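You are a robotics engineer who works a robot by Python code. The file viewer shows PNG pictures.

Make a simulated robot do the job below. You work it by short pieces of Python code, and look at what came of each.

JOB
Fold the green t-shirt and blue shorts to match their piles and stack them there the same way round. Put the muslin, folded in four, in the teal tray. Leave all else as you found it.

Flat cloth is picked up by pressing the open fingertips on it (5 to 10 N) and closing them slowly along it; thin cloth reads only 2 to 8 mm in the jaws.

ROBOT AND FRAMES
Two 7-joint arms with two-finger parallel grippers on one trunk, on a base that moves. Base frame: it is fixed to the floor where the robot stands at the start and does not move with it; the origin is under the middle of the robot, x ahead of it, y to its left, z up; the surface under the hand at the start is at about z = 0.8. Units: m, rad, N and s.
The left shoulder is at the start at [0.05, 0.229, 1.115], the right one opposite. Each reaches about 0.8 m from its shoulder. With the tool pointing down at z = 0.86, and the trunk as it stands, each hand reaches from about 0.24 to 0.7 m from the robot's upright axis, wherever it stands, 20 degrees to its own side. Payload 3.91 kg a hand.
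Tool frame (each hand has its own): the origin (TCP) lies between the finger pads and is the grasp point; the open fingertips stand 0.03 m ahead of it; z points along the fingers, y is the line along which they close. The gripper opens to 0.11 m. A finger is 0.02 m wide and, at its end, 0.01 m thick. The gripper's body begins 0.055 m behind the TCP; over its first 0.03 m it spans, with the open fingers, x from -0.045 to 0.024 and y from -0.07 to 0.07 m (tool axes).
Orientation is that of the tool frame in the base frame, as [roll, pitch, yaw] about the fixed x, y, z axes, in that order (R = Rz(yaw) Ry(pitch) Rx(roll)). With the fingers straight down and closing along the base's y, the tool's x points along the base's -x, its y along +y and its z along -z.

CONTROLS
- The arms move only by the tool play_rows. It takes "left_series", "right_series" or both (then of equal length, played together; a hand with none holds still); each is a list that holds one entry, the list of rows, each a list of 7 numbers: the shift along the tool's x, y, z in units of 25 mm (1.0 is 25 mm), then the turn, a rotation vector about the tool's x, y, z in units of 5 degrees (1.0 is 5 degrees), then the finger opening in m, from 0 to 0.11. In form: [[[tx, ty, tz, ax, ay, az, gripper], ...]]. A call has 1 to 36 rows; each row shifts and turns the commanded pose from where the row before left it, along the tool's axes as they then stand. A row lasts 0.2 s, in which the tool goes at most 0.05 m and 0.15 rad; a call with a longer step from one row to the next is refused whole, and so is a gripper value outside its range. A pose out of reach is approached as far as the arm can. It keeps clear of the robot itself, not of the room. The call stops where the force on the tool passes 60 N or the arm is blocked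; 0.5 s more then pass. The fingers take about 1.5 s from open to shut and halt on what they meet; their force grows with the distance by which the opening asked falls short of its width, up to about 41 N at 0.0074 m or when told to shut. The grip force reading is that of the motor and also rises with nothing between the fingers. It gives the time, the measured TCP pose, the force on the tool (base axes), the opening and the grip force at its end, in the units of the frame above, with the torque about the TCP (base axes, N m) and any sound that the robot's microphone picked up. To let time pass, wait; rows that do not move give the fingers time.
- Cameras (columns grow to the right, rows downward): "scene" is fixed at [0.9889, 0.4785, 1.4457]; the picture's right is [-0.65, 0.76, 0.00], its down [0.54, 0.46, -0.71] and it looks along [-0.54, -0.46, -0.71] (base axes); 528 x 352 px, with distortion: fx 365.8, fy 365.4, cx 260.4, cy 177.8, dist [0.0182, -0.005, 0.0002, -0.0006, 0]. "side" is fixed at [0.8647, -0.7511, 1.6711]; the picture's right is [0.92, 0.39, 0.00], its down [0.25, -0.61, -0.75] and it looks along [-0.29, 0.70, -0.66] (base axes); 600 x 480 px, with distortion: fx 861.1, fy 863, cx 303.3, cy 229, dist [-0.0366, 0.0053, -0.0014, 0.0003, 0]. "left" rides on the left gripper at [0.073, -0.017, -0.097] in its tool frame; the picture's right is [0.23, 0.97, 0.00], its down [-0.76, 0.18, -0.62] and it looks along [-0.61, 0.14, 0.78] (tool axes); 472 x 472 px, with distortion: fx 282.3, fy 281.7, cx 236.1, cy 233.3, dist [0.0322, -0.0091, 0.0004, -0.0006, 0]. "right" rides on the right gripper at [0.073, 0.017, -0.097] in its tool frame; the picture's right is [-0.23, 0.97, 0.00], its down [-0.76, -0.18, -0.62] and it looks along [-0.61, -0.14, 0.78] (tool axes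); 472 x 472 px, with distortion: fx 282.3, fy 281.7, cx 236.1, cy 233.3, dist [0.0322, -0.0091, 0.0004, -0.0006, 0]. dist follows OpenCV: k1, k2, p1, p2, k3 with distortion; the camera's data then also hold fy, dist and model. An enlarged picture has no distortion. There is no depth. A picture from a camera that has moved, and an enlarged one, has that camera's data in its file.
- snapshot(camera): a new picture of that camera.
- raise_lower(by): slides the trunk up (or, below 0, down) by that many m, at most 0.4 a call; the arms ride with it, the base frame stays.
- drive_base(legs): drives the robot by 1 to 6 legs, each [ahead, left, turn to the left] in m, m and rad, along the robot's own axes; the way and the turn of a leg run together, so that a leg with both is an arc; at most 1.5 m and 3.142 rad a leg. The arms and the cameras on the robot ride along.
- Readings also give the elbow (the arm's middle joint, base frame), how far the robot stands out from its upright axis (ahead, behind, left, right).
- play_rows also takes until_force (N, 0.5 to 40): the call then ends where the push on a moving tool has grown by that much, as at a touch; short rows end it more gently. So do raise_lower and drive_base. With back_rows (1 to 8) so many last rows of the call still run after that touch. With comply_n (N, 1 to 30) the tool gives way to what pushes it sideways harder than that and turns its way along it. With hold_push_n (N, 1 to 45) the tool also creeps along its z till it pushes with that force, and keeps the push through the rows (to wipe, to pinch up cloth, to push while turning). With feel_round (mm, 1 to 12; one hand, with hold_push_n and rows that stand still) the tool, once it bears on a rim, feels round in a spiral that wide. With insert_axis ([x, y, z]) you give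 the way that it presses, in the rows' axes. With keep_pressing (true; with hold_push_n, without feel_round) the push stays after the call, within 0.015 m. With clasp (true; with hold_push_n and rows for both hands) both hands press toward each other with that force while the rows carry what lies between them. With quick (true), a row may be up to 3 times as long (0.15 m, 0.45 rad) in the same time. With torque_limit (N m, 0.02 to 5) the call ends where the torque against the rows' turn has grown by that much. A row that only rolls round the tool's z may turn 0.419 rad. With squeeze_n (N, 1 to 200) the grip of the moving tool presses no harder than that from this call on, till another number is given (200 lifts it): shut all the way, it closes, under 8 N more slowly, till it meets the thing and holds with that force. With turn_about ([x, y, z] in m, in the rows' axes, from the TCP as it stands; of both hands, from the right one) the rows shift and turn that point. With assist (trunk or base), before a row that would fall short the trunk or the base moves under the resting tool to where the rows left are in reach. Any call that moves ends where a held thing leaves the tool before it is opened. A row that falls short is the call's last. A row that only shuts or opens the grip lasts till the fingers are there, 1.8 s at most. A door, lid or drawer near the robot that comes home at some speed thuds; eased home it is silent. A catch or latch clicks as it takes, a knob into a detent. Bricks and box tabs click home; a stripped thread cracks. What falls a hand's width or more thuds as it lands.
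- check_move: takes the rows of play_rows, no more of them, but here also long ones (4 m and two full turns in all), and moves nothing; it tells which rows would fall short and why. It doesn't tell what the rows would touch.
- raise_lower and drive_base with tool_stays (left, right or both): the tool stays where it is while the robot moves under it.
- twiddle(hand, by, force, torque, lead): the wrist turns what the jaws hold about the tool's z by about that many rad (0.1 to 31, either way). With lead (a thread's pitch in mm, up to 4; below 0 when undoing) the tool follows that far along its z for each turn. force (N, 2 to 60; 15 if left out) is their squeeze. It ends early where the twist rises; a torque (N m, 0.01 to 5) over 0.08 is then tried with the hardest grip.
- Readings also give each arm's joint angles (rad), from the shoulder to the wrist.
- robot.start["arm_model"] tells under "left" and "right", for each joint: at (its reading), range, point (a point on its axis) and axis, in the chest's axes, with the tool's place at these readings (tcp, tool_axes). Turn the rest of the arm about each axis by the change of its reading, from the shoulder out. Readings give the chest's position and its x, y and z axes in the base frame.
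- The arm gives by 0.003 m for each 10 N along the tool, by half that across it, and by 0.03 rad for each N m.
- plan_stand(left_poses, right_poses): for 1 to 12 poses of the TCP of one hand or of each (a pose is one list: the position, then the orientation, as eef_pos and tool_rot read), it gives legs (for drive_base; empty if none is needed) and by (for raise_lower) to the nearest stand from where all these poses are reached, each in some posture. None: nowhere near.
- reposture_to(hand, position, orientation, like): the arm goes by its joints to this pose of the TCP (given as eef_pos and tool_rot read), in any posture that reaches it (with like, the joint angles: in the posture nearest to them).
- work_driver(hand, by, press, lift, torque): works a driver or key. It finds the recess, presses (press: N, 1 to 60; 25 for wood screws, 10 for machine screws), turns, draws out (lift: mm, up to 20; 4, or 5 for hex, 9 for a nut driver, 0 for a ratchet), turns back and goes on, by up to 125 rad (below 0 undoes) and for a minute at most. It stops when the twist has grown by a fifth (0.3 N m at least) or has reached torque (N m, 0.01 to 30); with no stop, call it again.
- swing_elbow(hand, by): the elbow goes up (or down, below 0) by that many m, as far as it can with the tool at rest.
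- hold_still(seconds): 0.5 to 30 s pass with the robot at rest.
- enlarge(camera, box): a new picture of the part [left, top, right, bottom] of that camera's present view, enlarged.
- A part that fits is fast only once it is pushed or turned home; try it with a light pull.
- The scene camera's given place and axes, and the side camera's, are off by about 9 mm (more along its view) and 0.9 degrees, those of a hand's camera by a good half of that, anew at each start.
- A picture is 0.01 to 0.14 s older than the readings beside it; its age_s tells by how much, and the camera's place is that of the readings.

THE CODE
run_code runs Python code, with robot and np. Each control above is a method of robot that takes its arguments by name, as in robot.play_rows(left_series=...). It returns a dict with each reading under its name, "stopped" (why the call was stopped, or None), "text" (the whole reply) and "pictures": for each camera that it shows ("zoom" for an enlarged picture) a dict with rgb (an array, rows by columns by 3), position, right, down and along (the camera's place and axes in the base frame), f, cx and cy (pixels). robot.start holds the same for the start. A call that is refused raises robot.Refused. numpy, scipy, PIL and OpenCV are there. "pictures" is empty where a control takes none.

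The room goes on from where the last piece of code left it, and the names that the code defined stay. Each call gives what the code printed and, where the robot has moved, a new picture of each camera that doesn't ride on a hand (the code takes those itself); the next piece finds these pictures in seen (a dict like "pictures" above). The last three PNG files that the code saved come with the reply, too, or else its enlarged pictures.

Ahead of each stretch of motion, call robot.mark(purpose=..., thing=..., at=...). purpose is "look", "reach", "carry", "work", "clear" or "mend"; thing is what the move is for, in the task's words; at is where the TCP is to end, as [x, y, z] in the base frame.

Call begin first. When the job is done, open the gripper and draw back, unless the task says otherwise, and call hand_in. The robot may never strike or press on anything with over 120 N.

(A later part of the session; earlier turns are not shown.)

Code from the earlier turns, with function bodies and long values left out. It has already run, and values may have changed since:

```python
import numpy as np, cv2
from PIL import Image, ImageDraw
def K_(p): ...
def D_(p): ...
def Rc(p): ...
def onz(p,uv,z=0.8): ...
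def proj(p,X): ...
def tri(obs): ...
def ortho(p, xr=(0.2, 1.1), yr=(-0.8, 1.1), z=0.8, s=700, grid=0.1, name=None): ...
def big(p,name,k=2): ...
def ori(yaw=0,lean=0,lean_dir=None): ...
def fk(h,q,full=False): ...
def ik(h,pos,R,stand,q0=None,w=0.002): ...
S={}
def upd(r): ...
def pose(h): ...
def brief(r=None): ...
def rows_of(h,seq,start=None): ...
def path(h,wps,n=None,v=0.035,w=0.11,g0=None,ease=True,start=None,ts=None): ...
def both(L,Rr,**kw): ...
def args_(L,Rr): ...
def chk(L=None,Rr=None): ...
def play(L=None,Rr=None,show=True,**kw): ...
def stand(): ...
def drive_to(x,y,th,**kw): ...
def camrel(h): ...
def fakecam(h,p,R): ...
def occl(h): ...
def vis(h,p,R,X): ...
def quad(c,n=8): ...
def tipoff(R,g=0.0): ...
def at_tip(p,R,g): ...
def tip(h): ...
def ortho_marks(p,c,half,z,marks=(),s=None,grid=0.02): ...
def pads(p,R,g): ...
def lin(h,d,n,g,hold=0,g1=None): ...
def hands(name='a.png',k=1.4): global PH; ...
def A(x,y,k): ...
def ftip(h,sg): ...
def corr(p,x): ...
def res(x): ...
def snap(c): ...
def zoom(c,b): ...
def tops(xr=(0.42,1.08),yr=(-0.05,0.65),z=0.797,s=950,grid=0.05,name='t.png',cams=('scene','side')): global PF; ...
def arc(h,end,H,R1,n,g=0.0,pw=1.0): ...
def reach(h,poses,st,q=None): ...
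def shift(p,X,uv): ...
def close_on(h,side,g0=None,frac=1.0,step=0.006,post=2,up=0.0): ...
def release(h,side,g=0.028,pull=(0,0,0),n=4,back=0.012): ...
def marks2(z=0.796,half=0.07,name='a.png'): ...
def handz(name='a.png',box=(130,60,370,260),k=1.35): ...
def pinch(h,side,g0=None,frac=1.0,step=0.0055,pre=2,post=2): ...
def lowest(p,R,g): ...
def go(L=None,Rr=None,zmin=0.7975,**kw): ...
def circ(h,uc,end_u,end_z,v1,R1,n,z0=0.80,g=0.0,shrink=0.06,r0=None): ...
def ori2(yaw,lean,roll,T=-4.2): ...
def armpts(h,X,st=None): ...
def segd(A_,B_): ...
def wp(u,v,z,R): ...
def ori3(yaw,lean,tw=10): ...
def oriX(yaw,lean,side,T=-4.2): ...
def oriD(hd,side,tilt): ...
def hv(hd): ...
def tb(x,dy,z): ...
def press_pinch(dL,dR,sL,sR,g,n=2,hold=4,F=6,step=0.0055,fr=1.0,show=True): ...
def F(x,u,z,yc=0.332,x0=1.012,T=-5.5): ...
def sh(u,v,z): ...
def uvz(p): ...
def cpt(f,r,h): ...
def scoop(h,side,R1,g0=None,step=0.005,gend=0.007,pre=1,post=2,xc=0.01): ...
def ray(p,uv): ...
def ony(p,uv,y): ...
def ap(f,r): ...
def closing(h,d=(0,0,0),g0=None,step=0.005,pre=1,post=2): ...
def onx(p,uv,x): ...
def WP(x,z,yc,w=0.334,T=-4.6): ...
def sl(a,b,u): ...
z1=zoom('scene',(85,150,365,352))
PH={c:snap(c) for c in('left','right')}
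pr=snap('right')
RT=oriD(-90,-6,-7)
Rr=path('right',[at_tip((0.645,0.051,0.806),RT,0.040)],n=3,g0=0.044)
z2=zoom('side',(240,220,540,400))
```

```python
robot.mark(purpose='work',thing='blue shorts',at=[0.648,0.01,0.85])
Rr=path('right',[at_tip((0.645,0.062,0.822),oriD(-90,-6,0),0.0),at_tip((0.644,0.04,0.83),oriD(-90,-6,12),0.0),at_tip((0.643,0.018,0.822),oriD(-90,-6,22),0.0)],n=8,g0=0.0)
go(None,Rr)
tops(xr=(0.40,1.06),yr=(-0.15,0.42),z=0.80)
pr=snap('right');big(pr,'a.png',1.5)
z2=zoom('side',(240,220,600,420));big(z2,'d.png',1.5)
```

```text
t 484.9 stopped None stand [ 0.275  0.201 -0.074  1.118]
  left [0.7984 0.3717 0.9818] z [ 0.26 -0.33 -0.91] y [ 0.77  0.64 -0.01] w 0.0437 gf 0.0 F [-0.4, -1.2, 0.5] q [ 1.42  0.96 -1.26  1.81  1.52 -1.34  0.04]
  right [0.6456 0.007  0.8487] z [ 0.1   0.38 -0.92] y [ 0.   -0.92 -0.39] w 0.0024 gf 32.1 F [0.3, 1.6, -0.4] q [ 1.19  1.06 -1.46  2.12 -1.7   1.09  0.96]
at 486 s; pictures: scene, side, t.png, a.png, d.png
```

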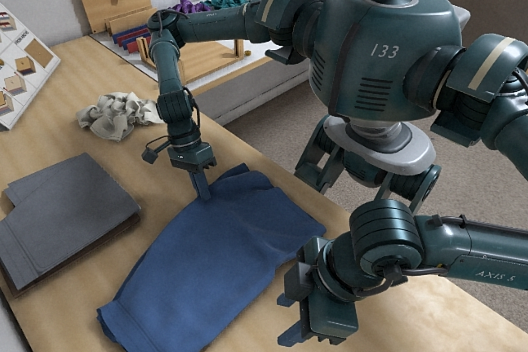

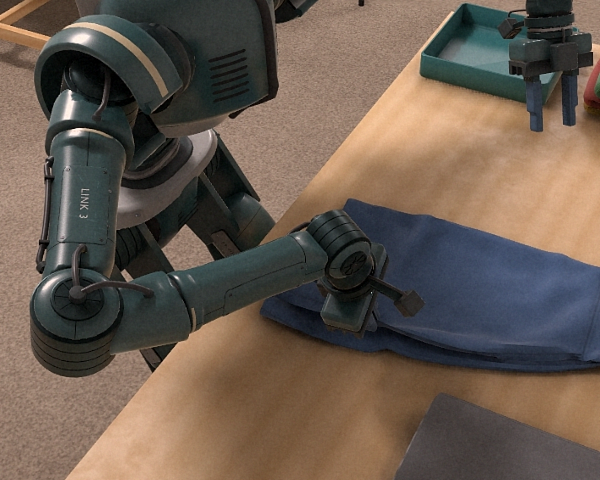

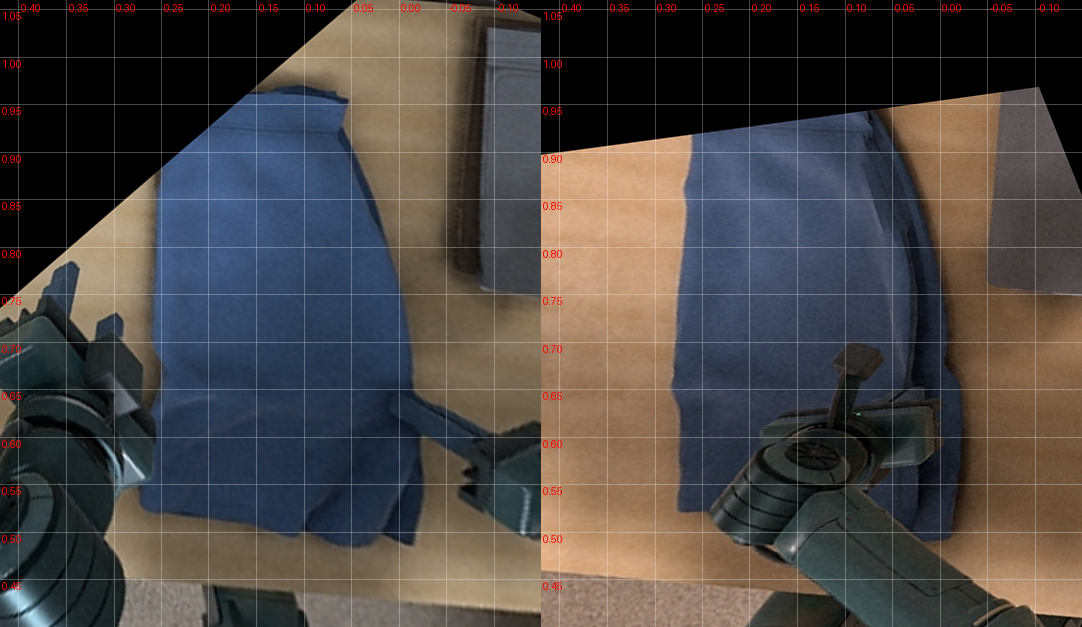

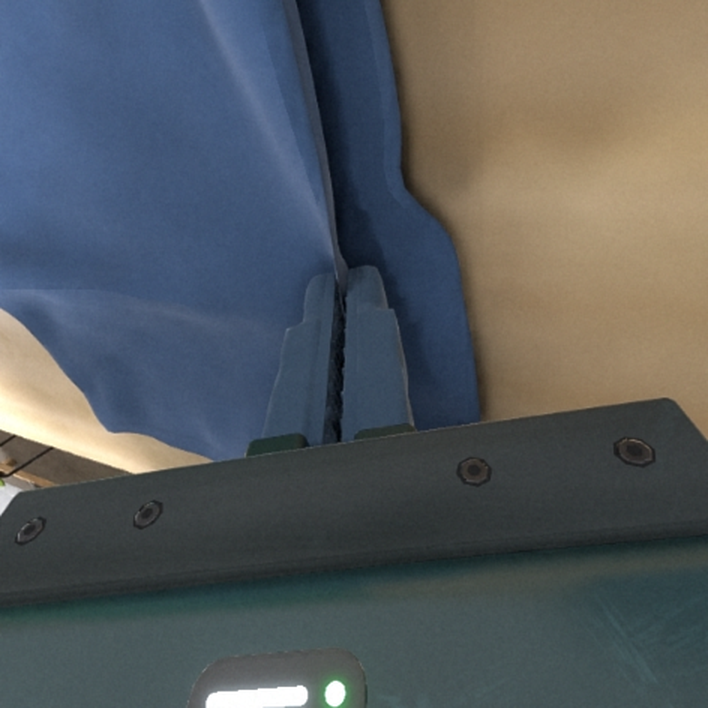

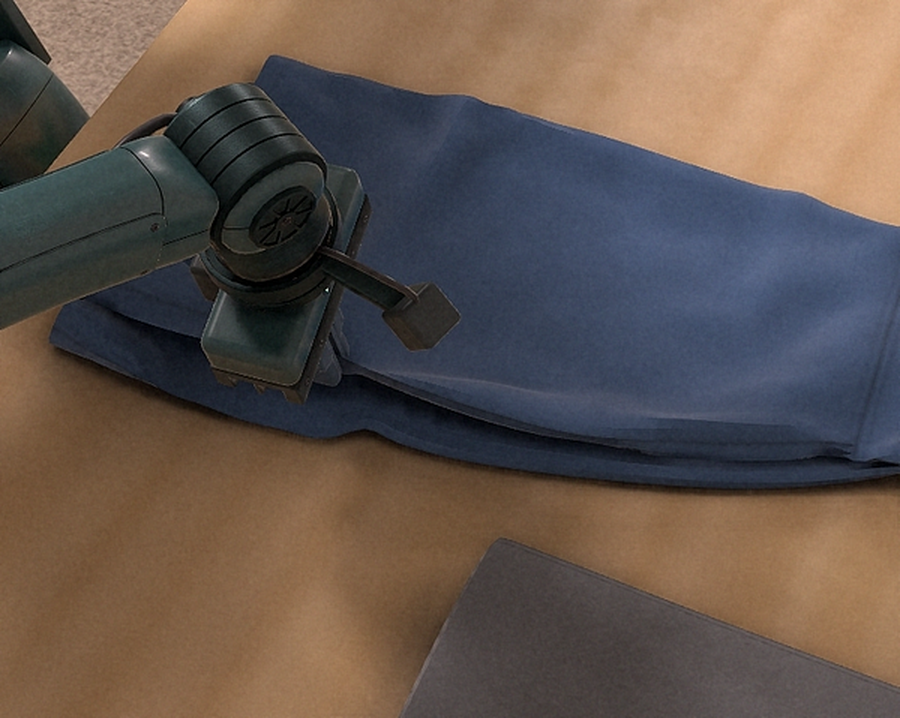

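```python
robot.mark(purpose='work',thing='blue shorts',at=[0.646,-0.01,0.84])
Rr=path('right',[at_tip((0.643,0.003,0.814),oriD(-90,-6,28),0.0)],n=4,g0=0.0)
go(None,Rr)
tops(xr=(0.40,1.06),yr=(-0.15,0.42),z=0.80)
pr=snap('right');big(pr,'a.png',1.5)
z2=zoom('scene',(85,150,365,352));big(z2,'d.png',1.5)
```

```text
t 487.3 stopped None stand [ 0.275  0.2   -0.074  1.118]
  left [0.7983 0.3715 0.9819] z [ 0.26 -0.33 -0.91] y [ 0.77  0.64 -0.01] w 0.0437 gf 0.1 F [-0.5, -0.9, 0.6] q [ 1.42  0.96 -1.26  1.81  1.52 -1.34  0.04]
  right [ 0.6457 -0.0113  0.841 ] z [ 0.11  0.46 -0.88] y [-0.01 -0.89 -0.46] w 0.0024 gf 31.6 F [0.3, 1.2, -0.2] q [ 1.13  1.14 -1.45  2.09 -1.61  0.99  0.82]
at 487 s; pictures: scene, side, t.png, a.png, d.png
```

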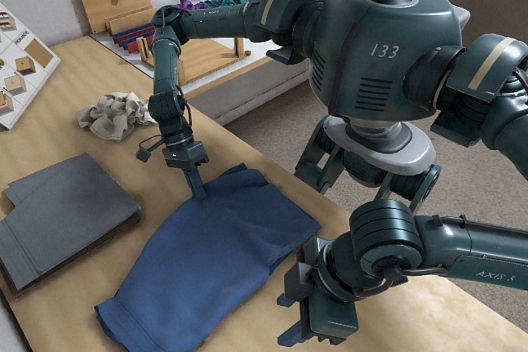

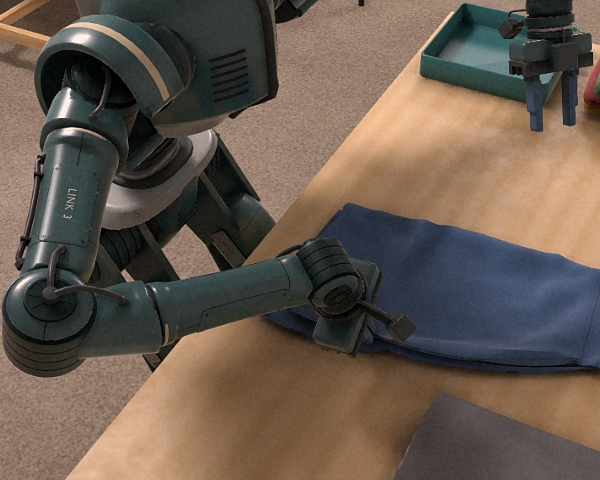

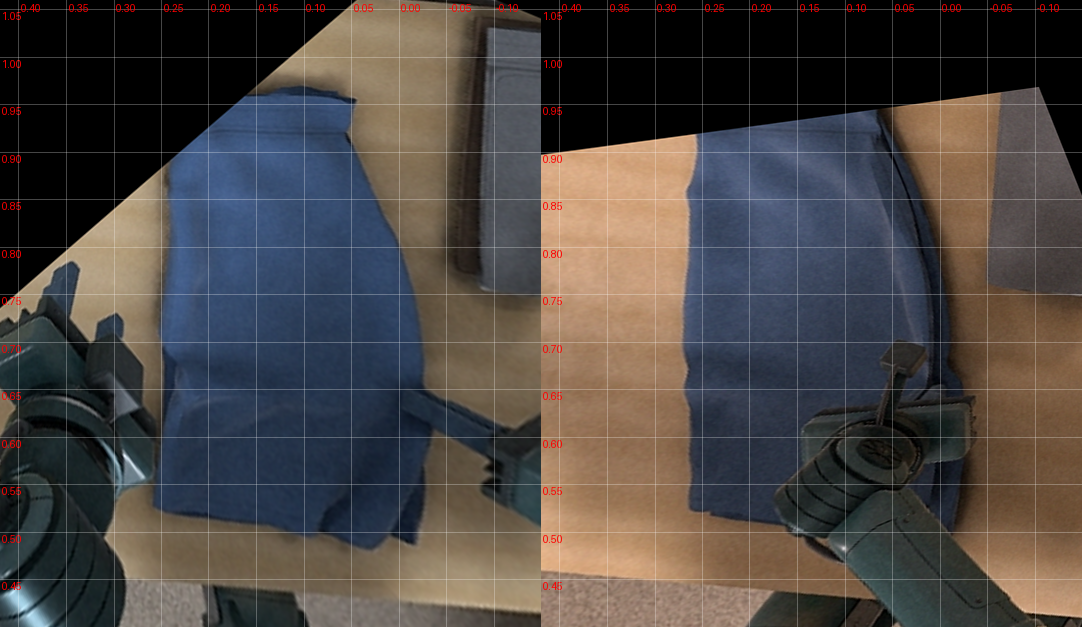

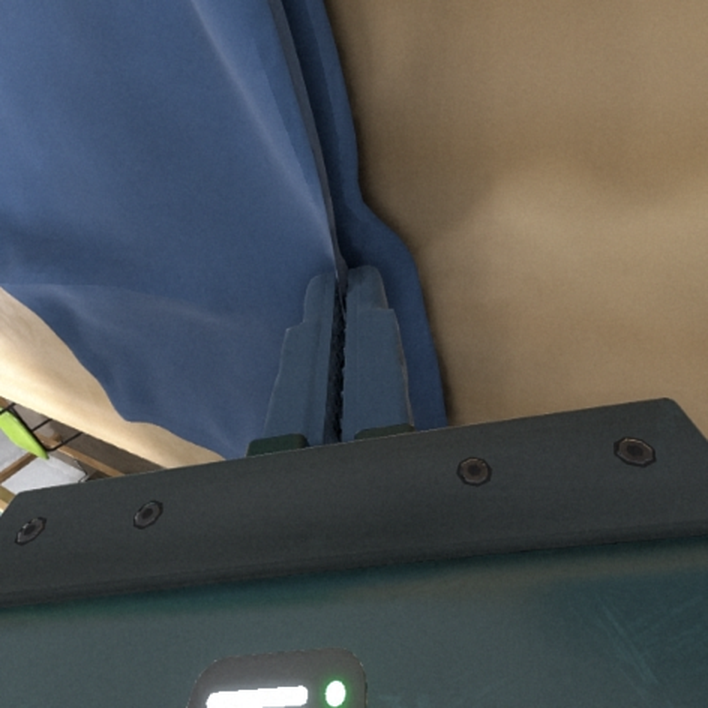

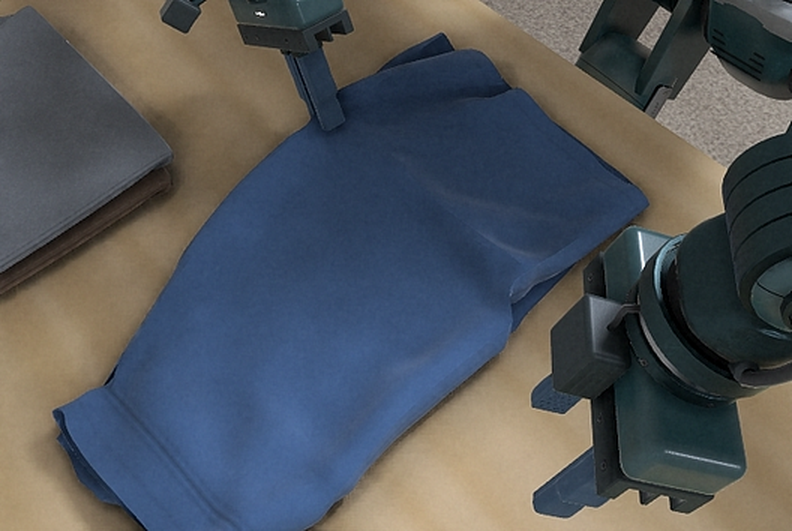

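```python
robot.mark(purpose='clear',thing='blue shorts',at=[0.67,-0.01,0.90])
Rr=release('right',-1,0.03,n=4)
R2=path('right',[at_tip((0.655,-0.015,0.85),oriD(-75,-10,22),0.045),at_tip((0.68,0.0,0.885),oriD(-30,-15,5),0.06)],n=9,g0=0.03,start=Rr[-1][:2])
go(None,Rr+R2)
tops(xr=(0.42,1.08),yr=(-0.42,0.32),z=0.812,s=1000,cams=('scene',))
ps=zoom('scene',(0,130,170,310));big(ps,'s.png',1.6)
z2=zoom('side',(240,180,600,480));big(z2,'d.png',1.5)
```

```text
t 490.5 stopped None stand [ 0.275  0.2   -0.074  1.116]
  left [0.7984 0.3714 0.9819] z [ 0.26 -0.33 -0.91] y [ 0.77  0.64 -0.01] w 0.0437 gf 0.1 F [-0.4, -1.0, 0.7] q [ 1.42  0.96 -1.26  1.81  1.53 -1.34  0.04]
  right [6.843e-01 1.000e-04 9.160e-01] z [ 0.05  0.27 -0.96] y [ 0.87 -0.49 -0.09] w 0.0598 gf 0.0 F [-0.1, 0.4, -0.7] q [ 1.39  0.94 -1.41  1.99 -1.54  1.37 -0.09]
at 490 s; pictures: scene, side, t.png, s.png, d.png
```

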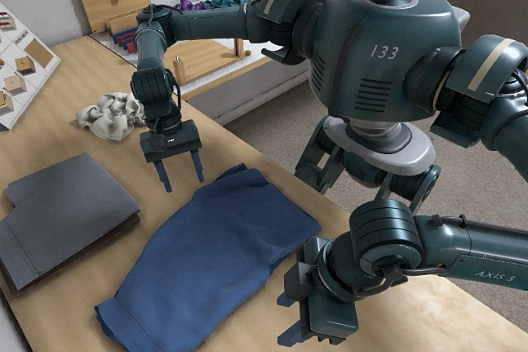

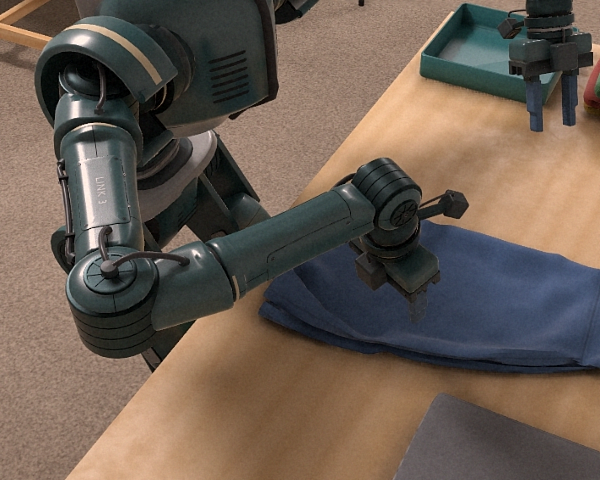

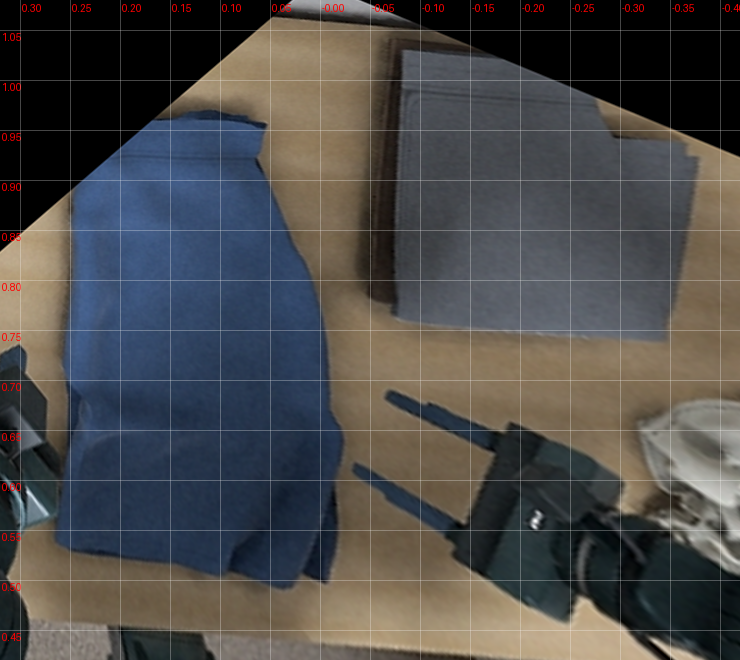

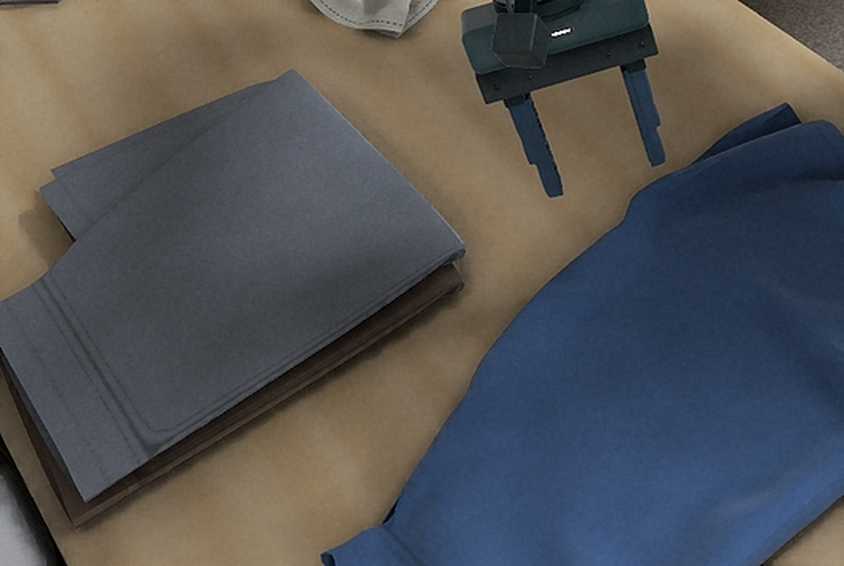

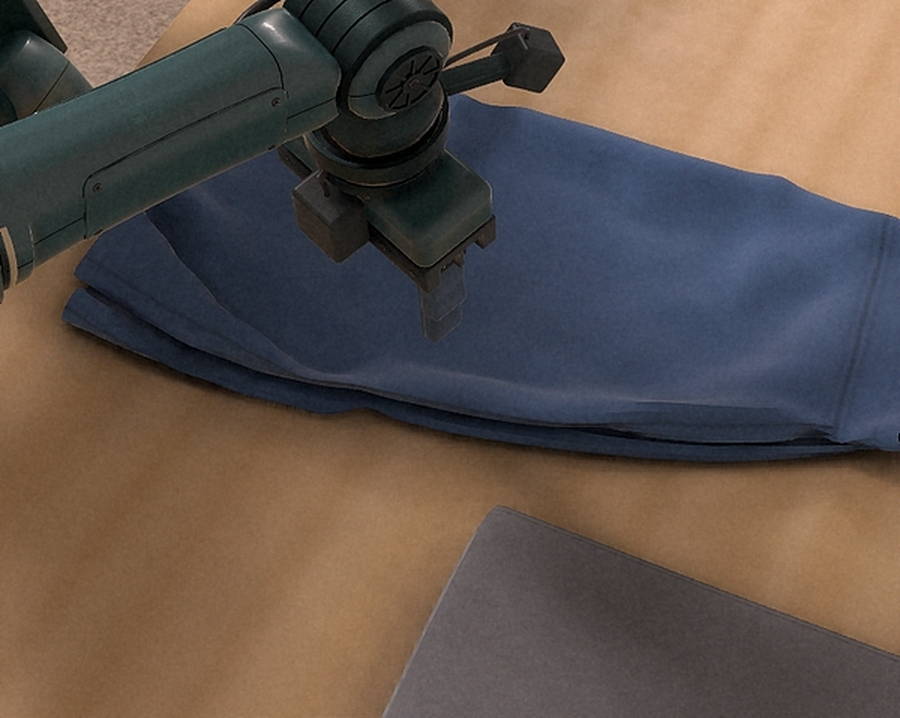

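```python
robot.mark(purpose='reach',thing='blue shorts',at=[0.69,0.225,0.85])
RL=oriD(0,6,0);RR=oriD(0,-6,0)
WL=[at_tip((0.73,0.28,0.89),oriD(15,12,0),0.06),at_tip((0.69,0.226,0.835),RL,0.064)]
WR=[at_tip((0.688,0.012,0.86),oriD(-10,-9,2),0.064),at_tip((0.69,0.022,0.835),RR,0.064)]
L,Rr=both(WL,WR,v=0.03)
go(L,Rr)
marks2(z=0.808,half=0.08); hands('b.png')
```

```text
t 493.0 stopped None stand [ 0.275  0.2   -0.074  1.118]
  left [0.6906 0.2233 0.8652] z [ 0.   -0.1  -0.99] y [1.   0.01 0.  ] w 0.0648 gf 0.0 F [0.0, -0.3, 0.2] q [ 1.34  0.5  -1.51  1.86  1.38 -1.48 -0.14]
  right [0.6896 0.0256 0.8651] z [ 0.    0.1  -0.99] y [1. 0. 0.] w 0.0626 gf 0.1 F [-0.4, 0.0, 0.2] q [ 1.36  0.76 -1.52  1.9  -1.69  1.44 -0.51]
at 493 s; pictures: scene, side, a.png, b.png
```

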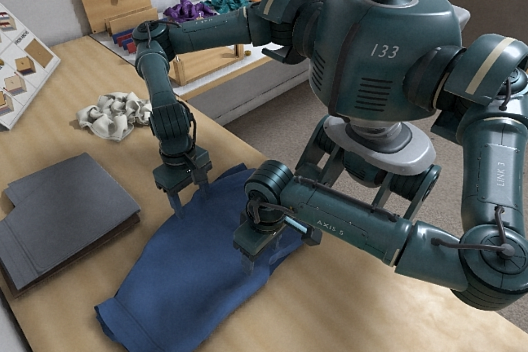

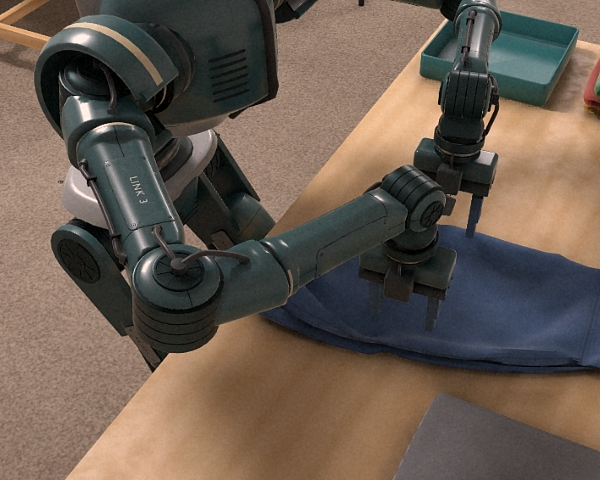

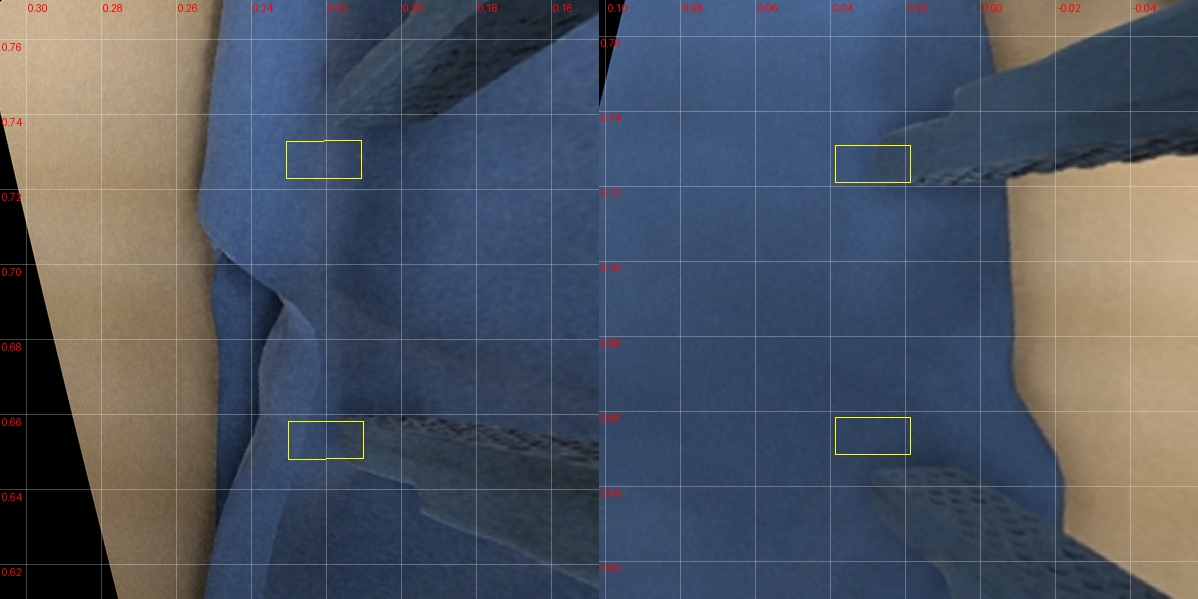

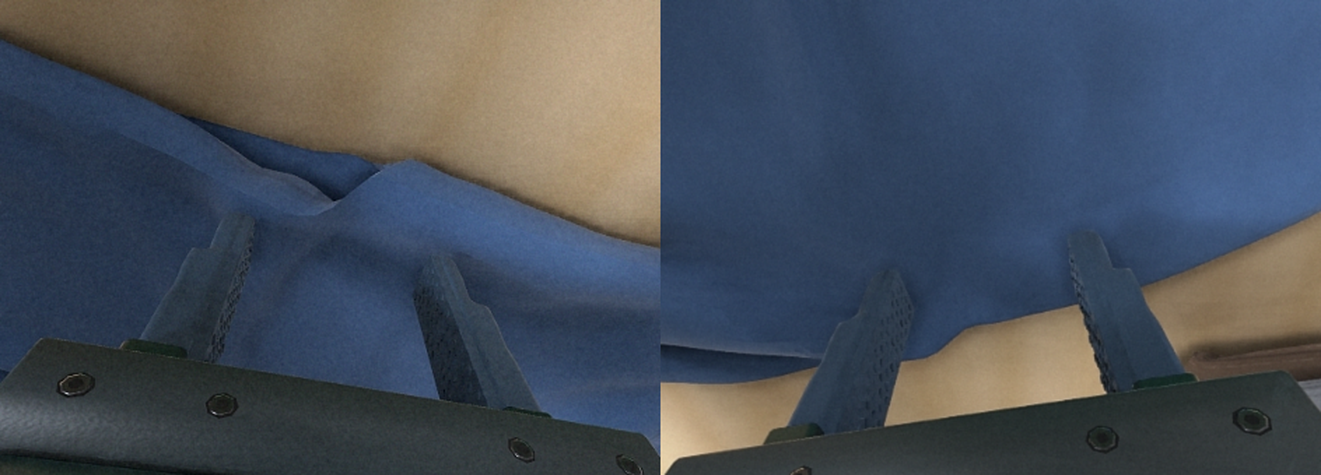

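```python
robot.mark(purpose='reach',thing='blue shorts',at=[0.69,0.216,0.832])
L,Rr=both([at_tip((0.692,0.218,0.808),RL,0.064)],[at_tip((0.692,0.019,0.808),RR,0.064)],n=3)
go(L,Rr)
r=go(lin('left',(0,0,-0.004),2,0.064,4),lin('right',(0,0,-0.004),2,0.064,4),hold_push_n=8,zmin=0.791)
print(tip('left').round(4),tip('right').round(4));handz('b.png',box=(80,40,420,290))
if all(S[h+'_force'][2]>5 for h in('left','right')):
    play(closing('left',g0=0.064,step=0.005),closing('right',g0=0.064,step=0.005),hold_push_n=8)
    print(tip('left').round(4),tip('right').round(4));handz('a.png',box=(80,40,420,290))
    z2=zoom('side',(240,180,600,480));big(z2,'d.png',1.5)
```

```text
t 494.5 stopped None stand [ 0.275  0.2   -0.074  1.118]
  left [0.6916 0.2144 0.8391] z [ 0.   -0.1  -0.99] y [ 1. -0.  0.] w 0.0648 gf 0.1 F [-0.2, -0.4, 0.3] q [ 1.3   0.47 -1.54  1.81  1.33 -1.44 -0.16]
  right [0.6915 0.0229 0.8396] z [-0.    0.1  -0.99] y [ 1. -0. -0.] w 0.0626 gf 0.0 F [-0.1, 0.3, 0.2] q [ 1.31  0.75 -1.54  1.87 -1.74  1.4  -0.53]
t 495.8 stopped None stand [ 0.274  0.2   -0.074  1.118]
  left [0.6922 0.2135 0.8321] z [ 0.   -0.11 -0.99] y [ 1. -0.  0.] w 0.0643 gf 0.0 F [-0.6, 0.6, 9.0] q [ 1.28  0.47 -1.54  1.8   1.32 -1.43 -0.17]
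  right [0.6917 0.0231 0.8312] z [ 0.    0.1  -0.99] y [ 1. -0.  0.] w 0.0626 gf 0.5 F [-0.9, -0.7, 7.7] q [ 1.3   0.75 -1.54  1.86 -1.75  1.39 -0.54]
[0.6923 0.2174 0.8015] [0.6917 0.0194 0.8007]
t 504.9 stopped None stand [ 0.274  0.201 -0.074  1.118]
  left [0.6915 0.2137 0.8379] z [-0.   -0.11 -0.99] y [ 1.   -0.01 -0.  ] w 0.0067 gf 32.3 F [-1.8, -1.2, 8.2] q [ 1.29  0.47 -1.53  1.8   1.33 -1.44 -0.17]
  right [0.6914 0.0246 0.8317] z [ 0.01  0.1  -0.99] y [ 1.   -0.    0.01] w 0.0086 gf 16.7 F [-0.8, 2.5, 8.4] q [ 1.3   0.75 -1.54  1.86 -1.76  1.38 -0.53]
[0.6915 0.2178 0.8073] [0.6916 0.0209 0.8012]
at 505 s; pictures: scene, side, b.png, a.png, d.png
```

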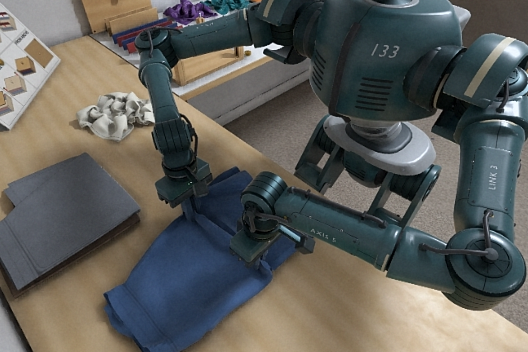

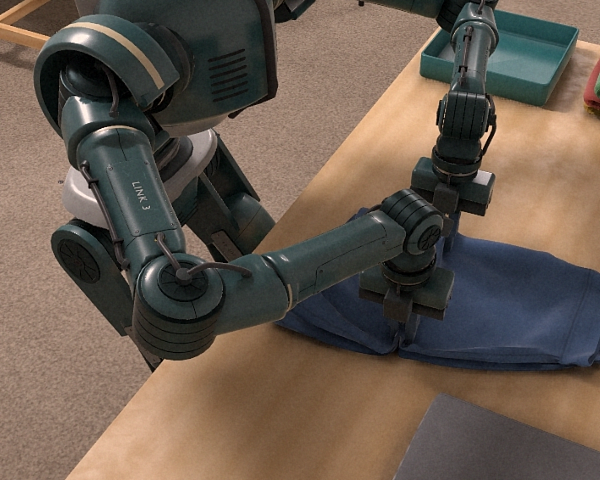

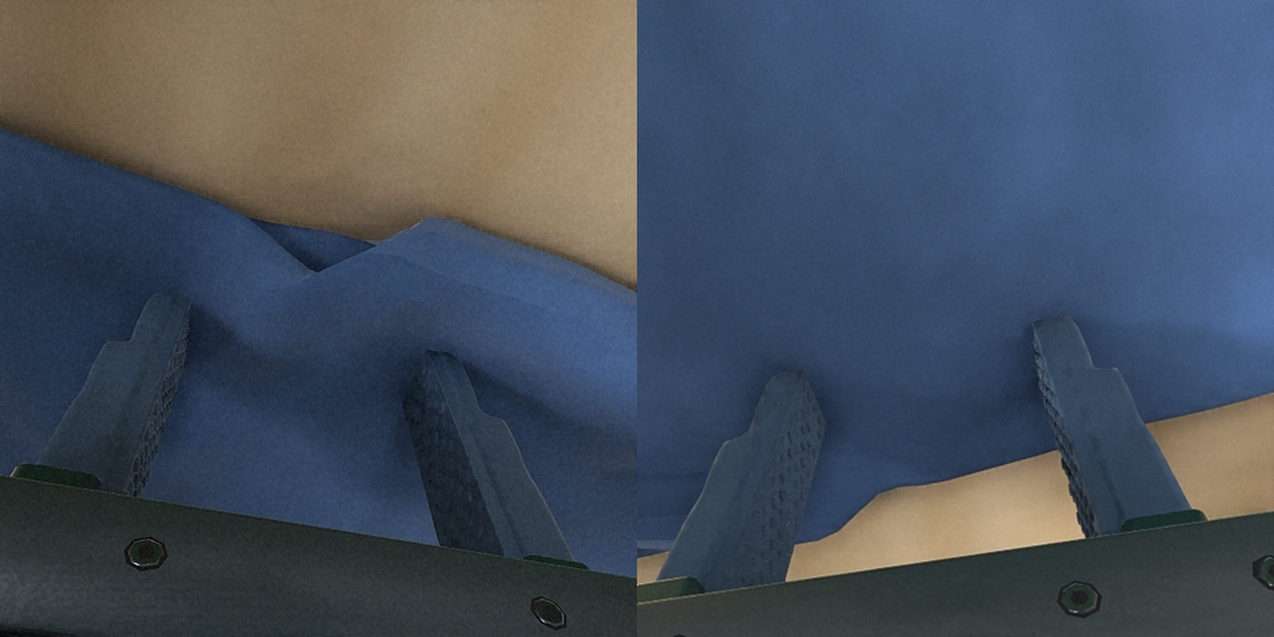

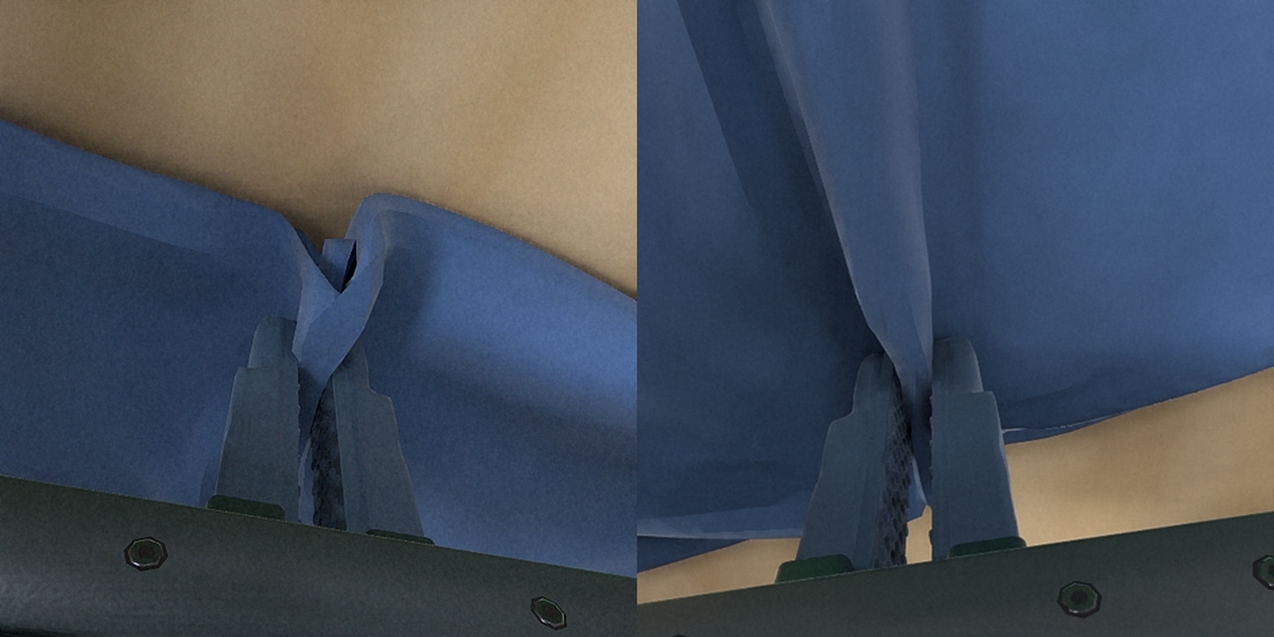

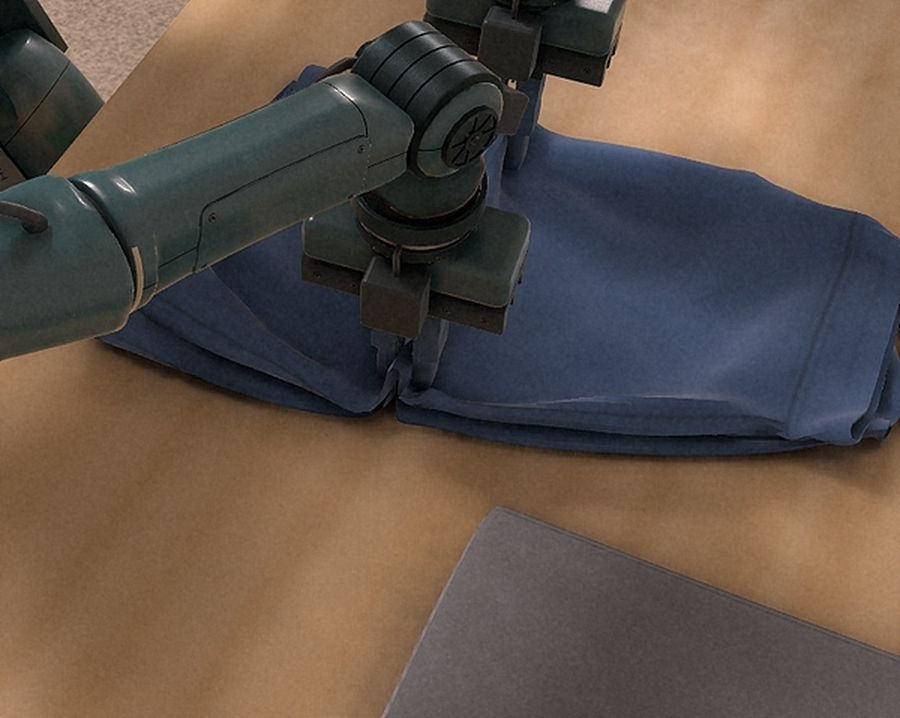

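```python
brief()
robot.mark(purpose='carry',thing='blue shorts',at=[0.70,0.217,0.95])
L,Rr=both([at_tip((0.698,0.219,0.915),RL,0.0)],[at_tip((0.698,0.018,0.912),RR,0.0)],gl=0.0,gr=0.0,n=7)
go(L,Rr)
handz('a.png',box=(40,0,440,330))
z2=zoom('side',(240,150,600,450));big(z2,'d.png',1.5)
z1=zoom('scene',(85,130,365,340));big(z1,'s.png',1.5)
```

```text
t 504.9 stopped None stand [ 0.274  0.201 -0.074  1.118]
  left [0.6915 0.2137 0.8379] z [-0.   -0.11 -0.99] y [ 1.   -0.01 -0.  ] w 0.0067 gf 32.3 F [-1.8, -1.2, 8.2] q [ 1.29  0.47 -1.53  1.8   1.33 -1.44 -0.17]
  right [0.6914 0.0246 0.8317] z [ 0.01  0.1  -0.99] y [ 1.   -0.    0.01] w 0.0086 gf 16.7 F [-0.8, 2.5, 8.4] q [ 1.3   0.75 -1.54  1.86 -1.76  1.38 -0.53]
t 506.7 stopped None stand [ 0.276  0.2   -0.074  1.118]
  left [0.6979 0.2147 0.9422] z [-0.   -0.1  -0.99] y [ 1. -0. -0.] w 0.0067 gf 31.6 F [-0.1, -3.3, -1.4] q [ 1.45  0.46 -1.39  1.83  1.52 -1.62 -0.15]
  right [0.6986 0.0217 0.9385] z [-0.01  0.11 -0.99] y [ 1.   -0.   -0.01] w 0.0077 gf 12.4 F [0.3, 3.7, -0.1] q [ 1.47  0.75 -1.41  1.87 -1.55  1.59 -0.52]
at 508 s; pictures: scene, side, a.png, d.png, s.png
```

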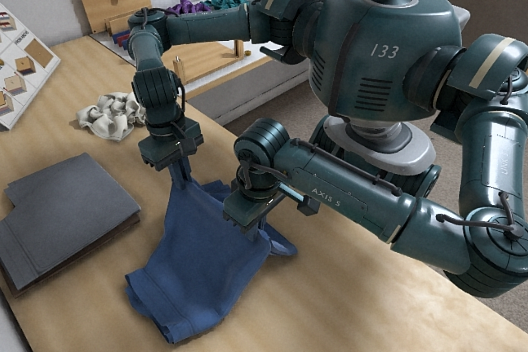

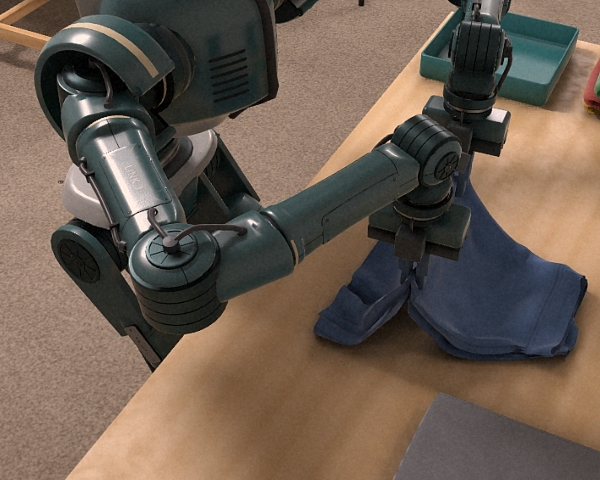

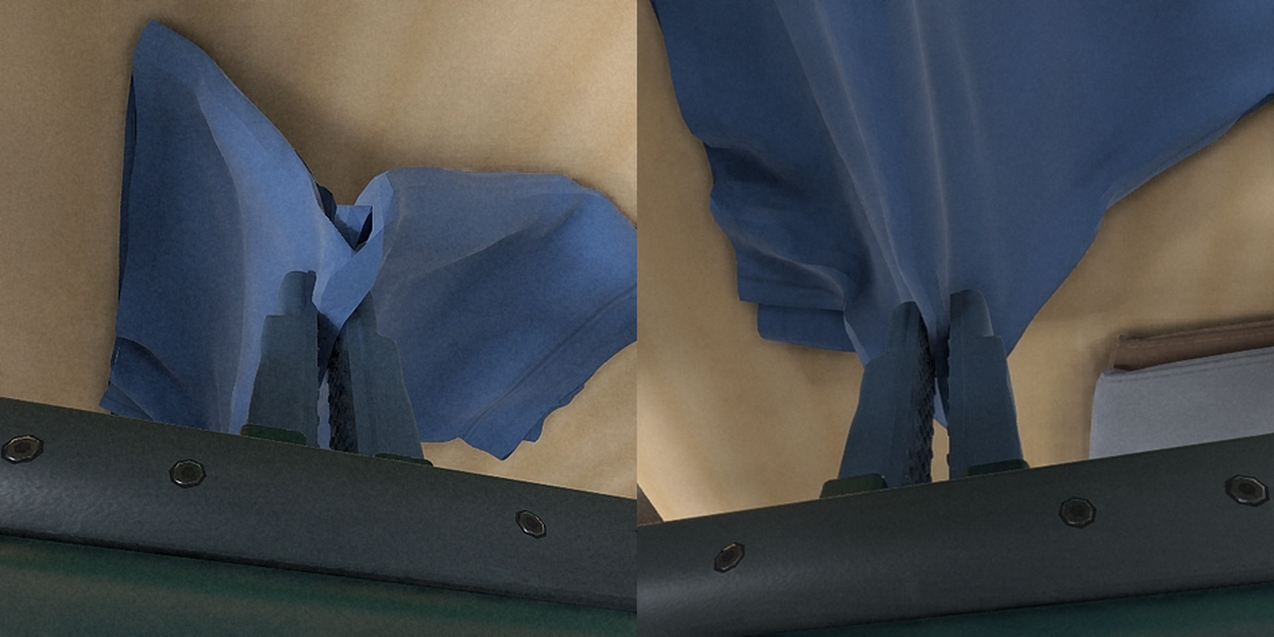

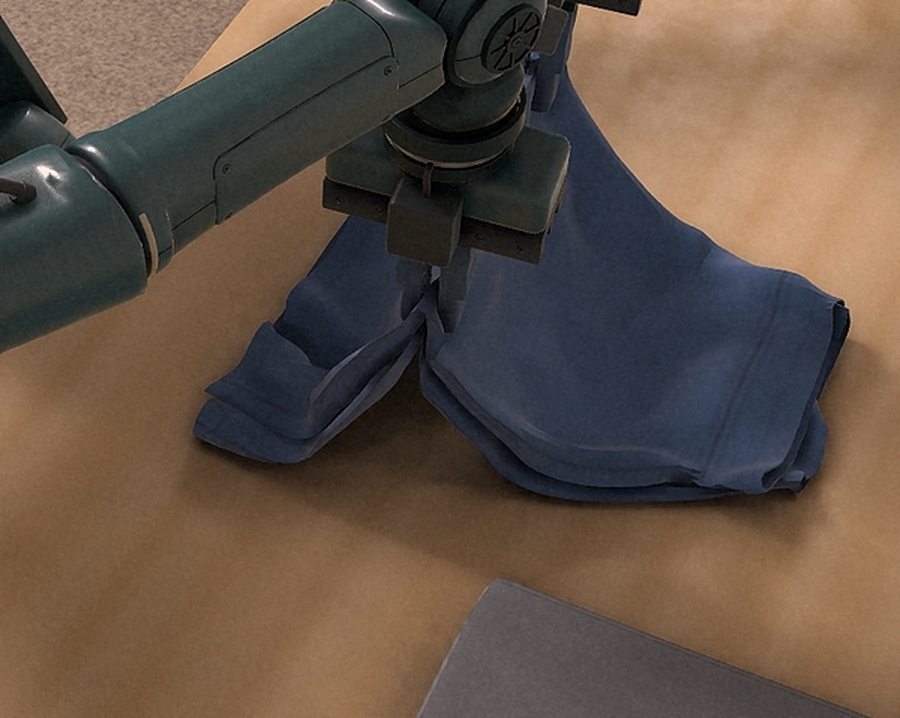

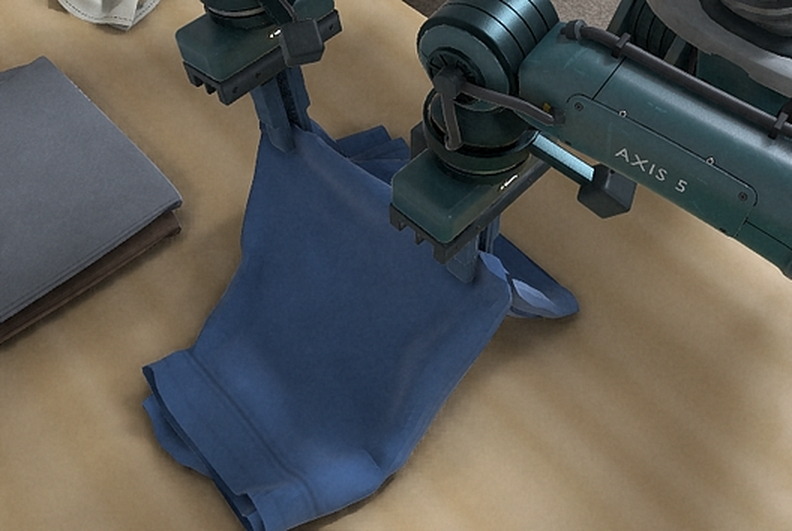

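```python
robot.mark(purpose='carry',thing='blue shorts',at=[0.76,-0.05,1.13])
RL1=oriD(-2,8,-20);RR1=oriD(-2,-8,-20)
L,Rr=both([at_tip((0.712,0.217,1.02),oriD(-1,7,-8),0.0),at_tip((0.745,0.213,1.11),RL1,0.0)],[at_tip((0.709,0.020,1.02),oriD(-1,-7,-8),0.0),at_tip((0.738,0.016,1.11),RR1,0.0)],gl=0.0,gr=0.0,v=0.03)
if go(L,Rr):
    drive_to(0.268,-0.055,-0.078)
print(tip('left').round(3),tip('right').round(3))
handz('a.png',box=(40,0,440,330))
big(snap('scene'),'s.png',2); big(snap('side'),'d.png',2)
```

```text
t 510.7 stopped None stand [ 0.276  0.2   -0.074  1.117]
  left [0.7347 0.2072 1.1388] z [ 0.34 -0.14 -0.93] y [ 0.94 -0.03  0.34] w 0.0065 gf 31.1 F [-0.2, -1.2, -0.6] q [ 1.82  0.4  -1.22  1.72  1.54 -1.78 -0.23]
  right [0.7277 0.0211 1.1388] z [ 0.35  0.12 -0.93] y [ 0.94 -0.03  0.35] w 0.0074 gf 11.2 F [-0.1, 0.5, -0.7] q [ 1.82  0.72 -1.22  1.82 -1.51  1.73 -0.51]
[ 0.739 -0.046  1.109] [ 0.731 -0.241  1.109]
at 515 s; pictures: scene, side, a.png, s.png, d.png
```

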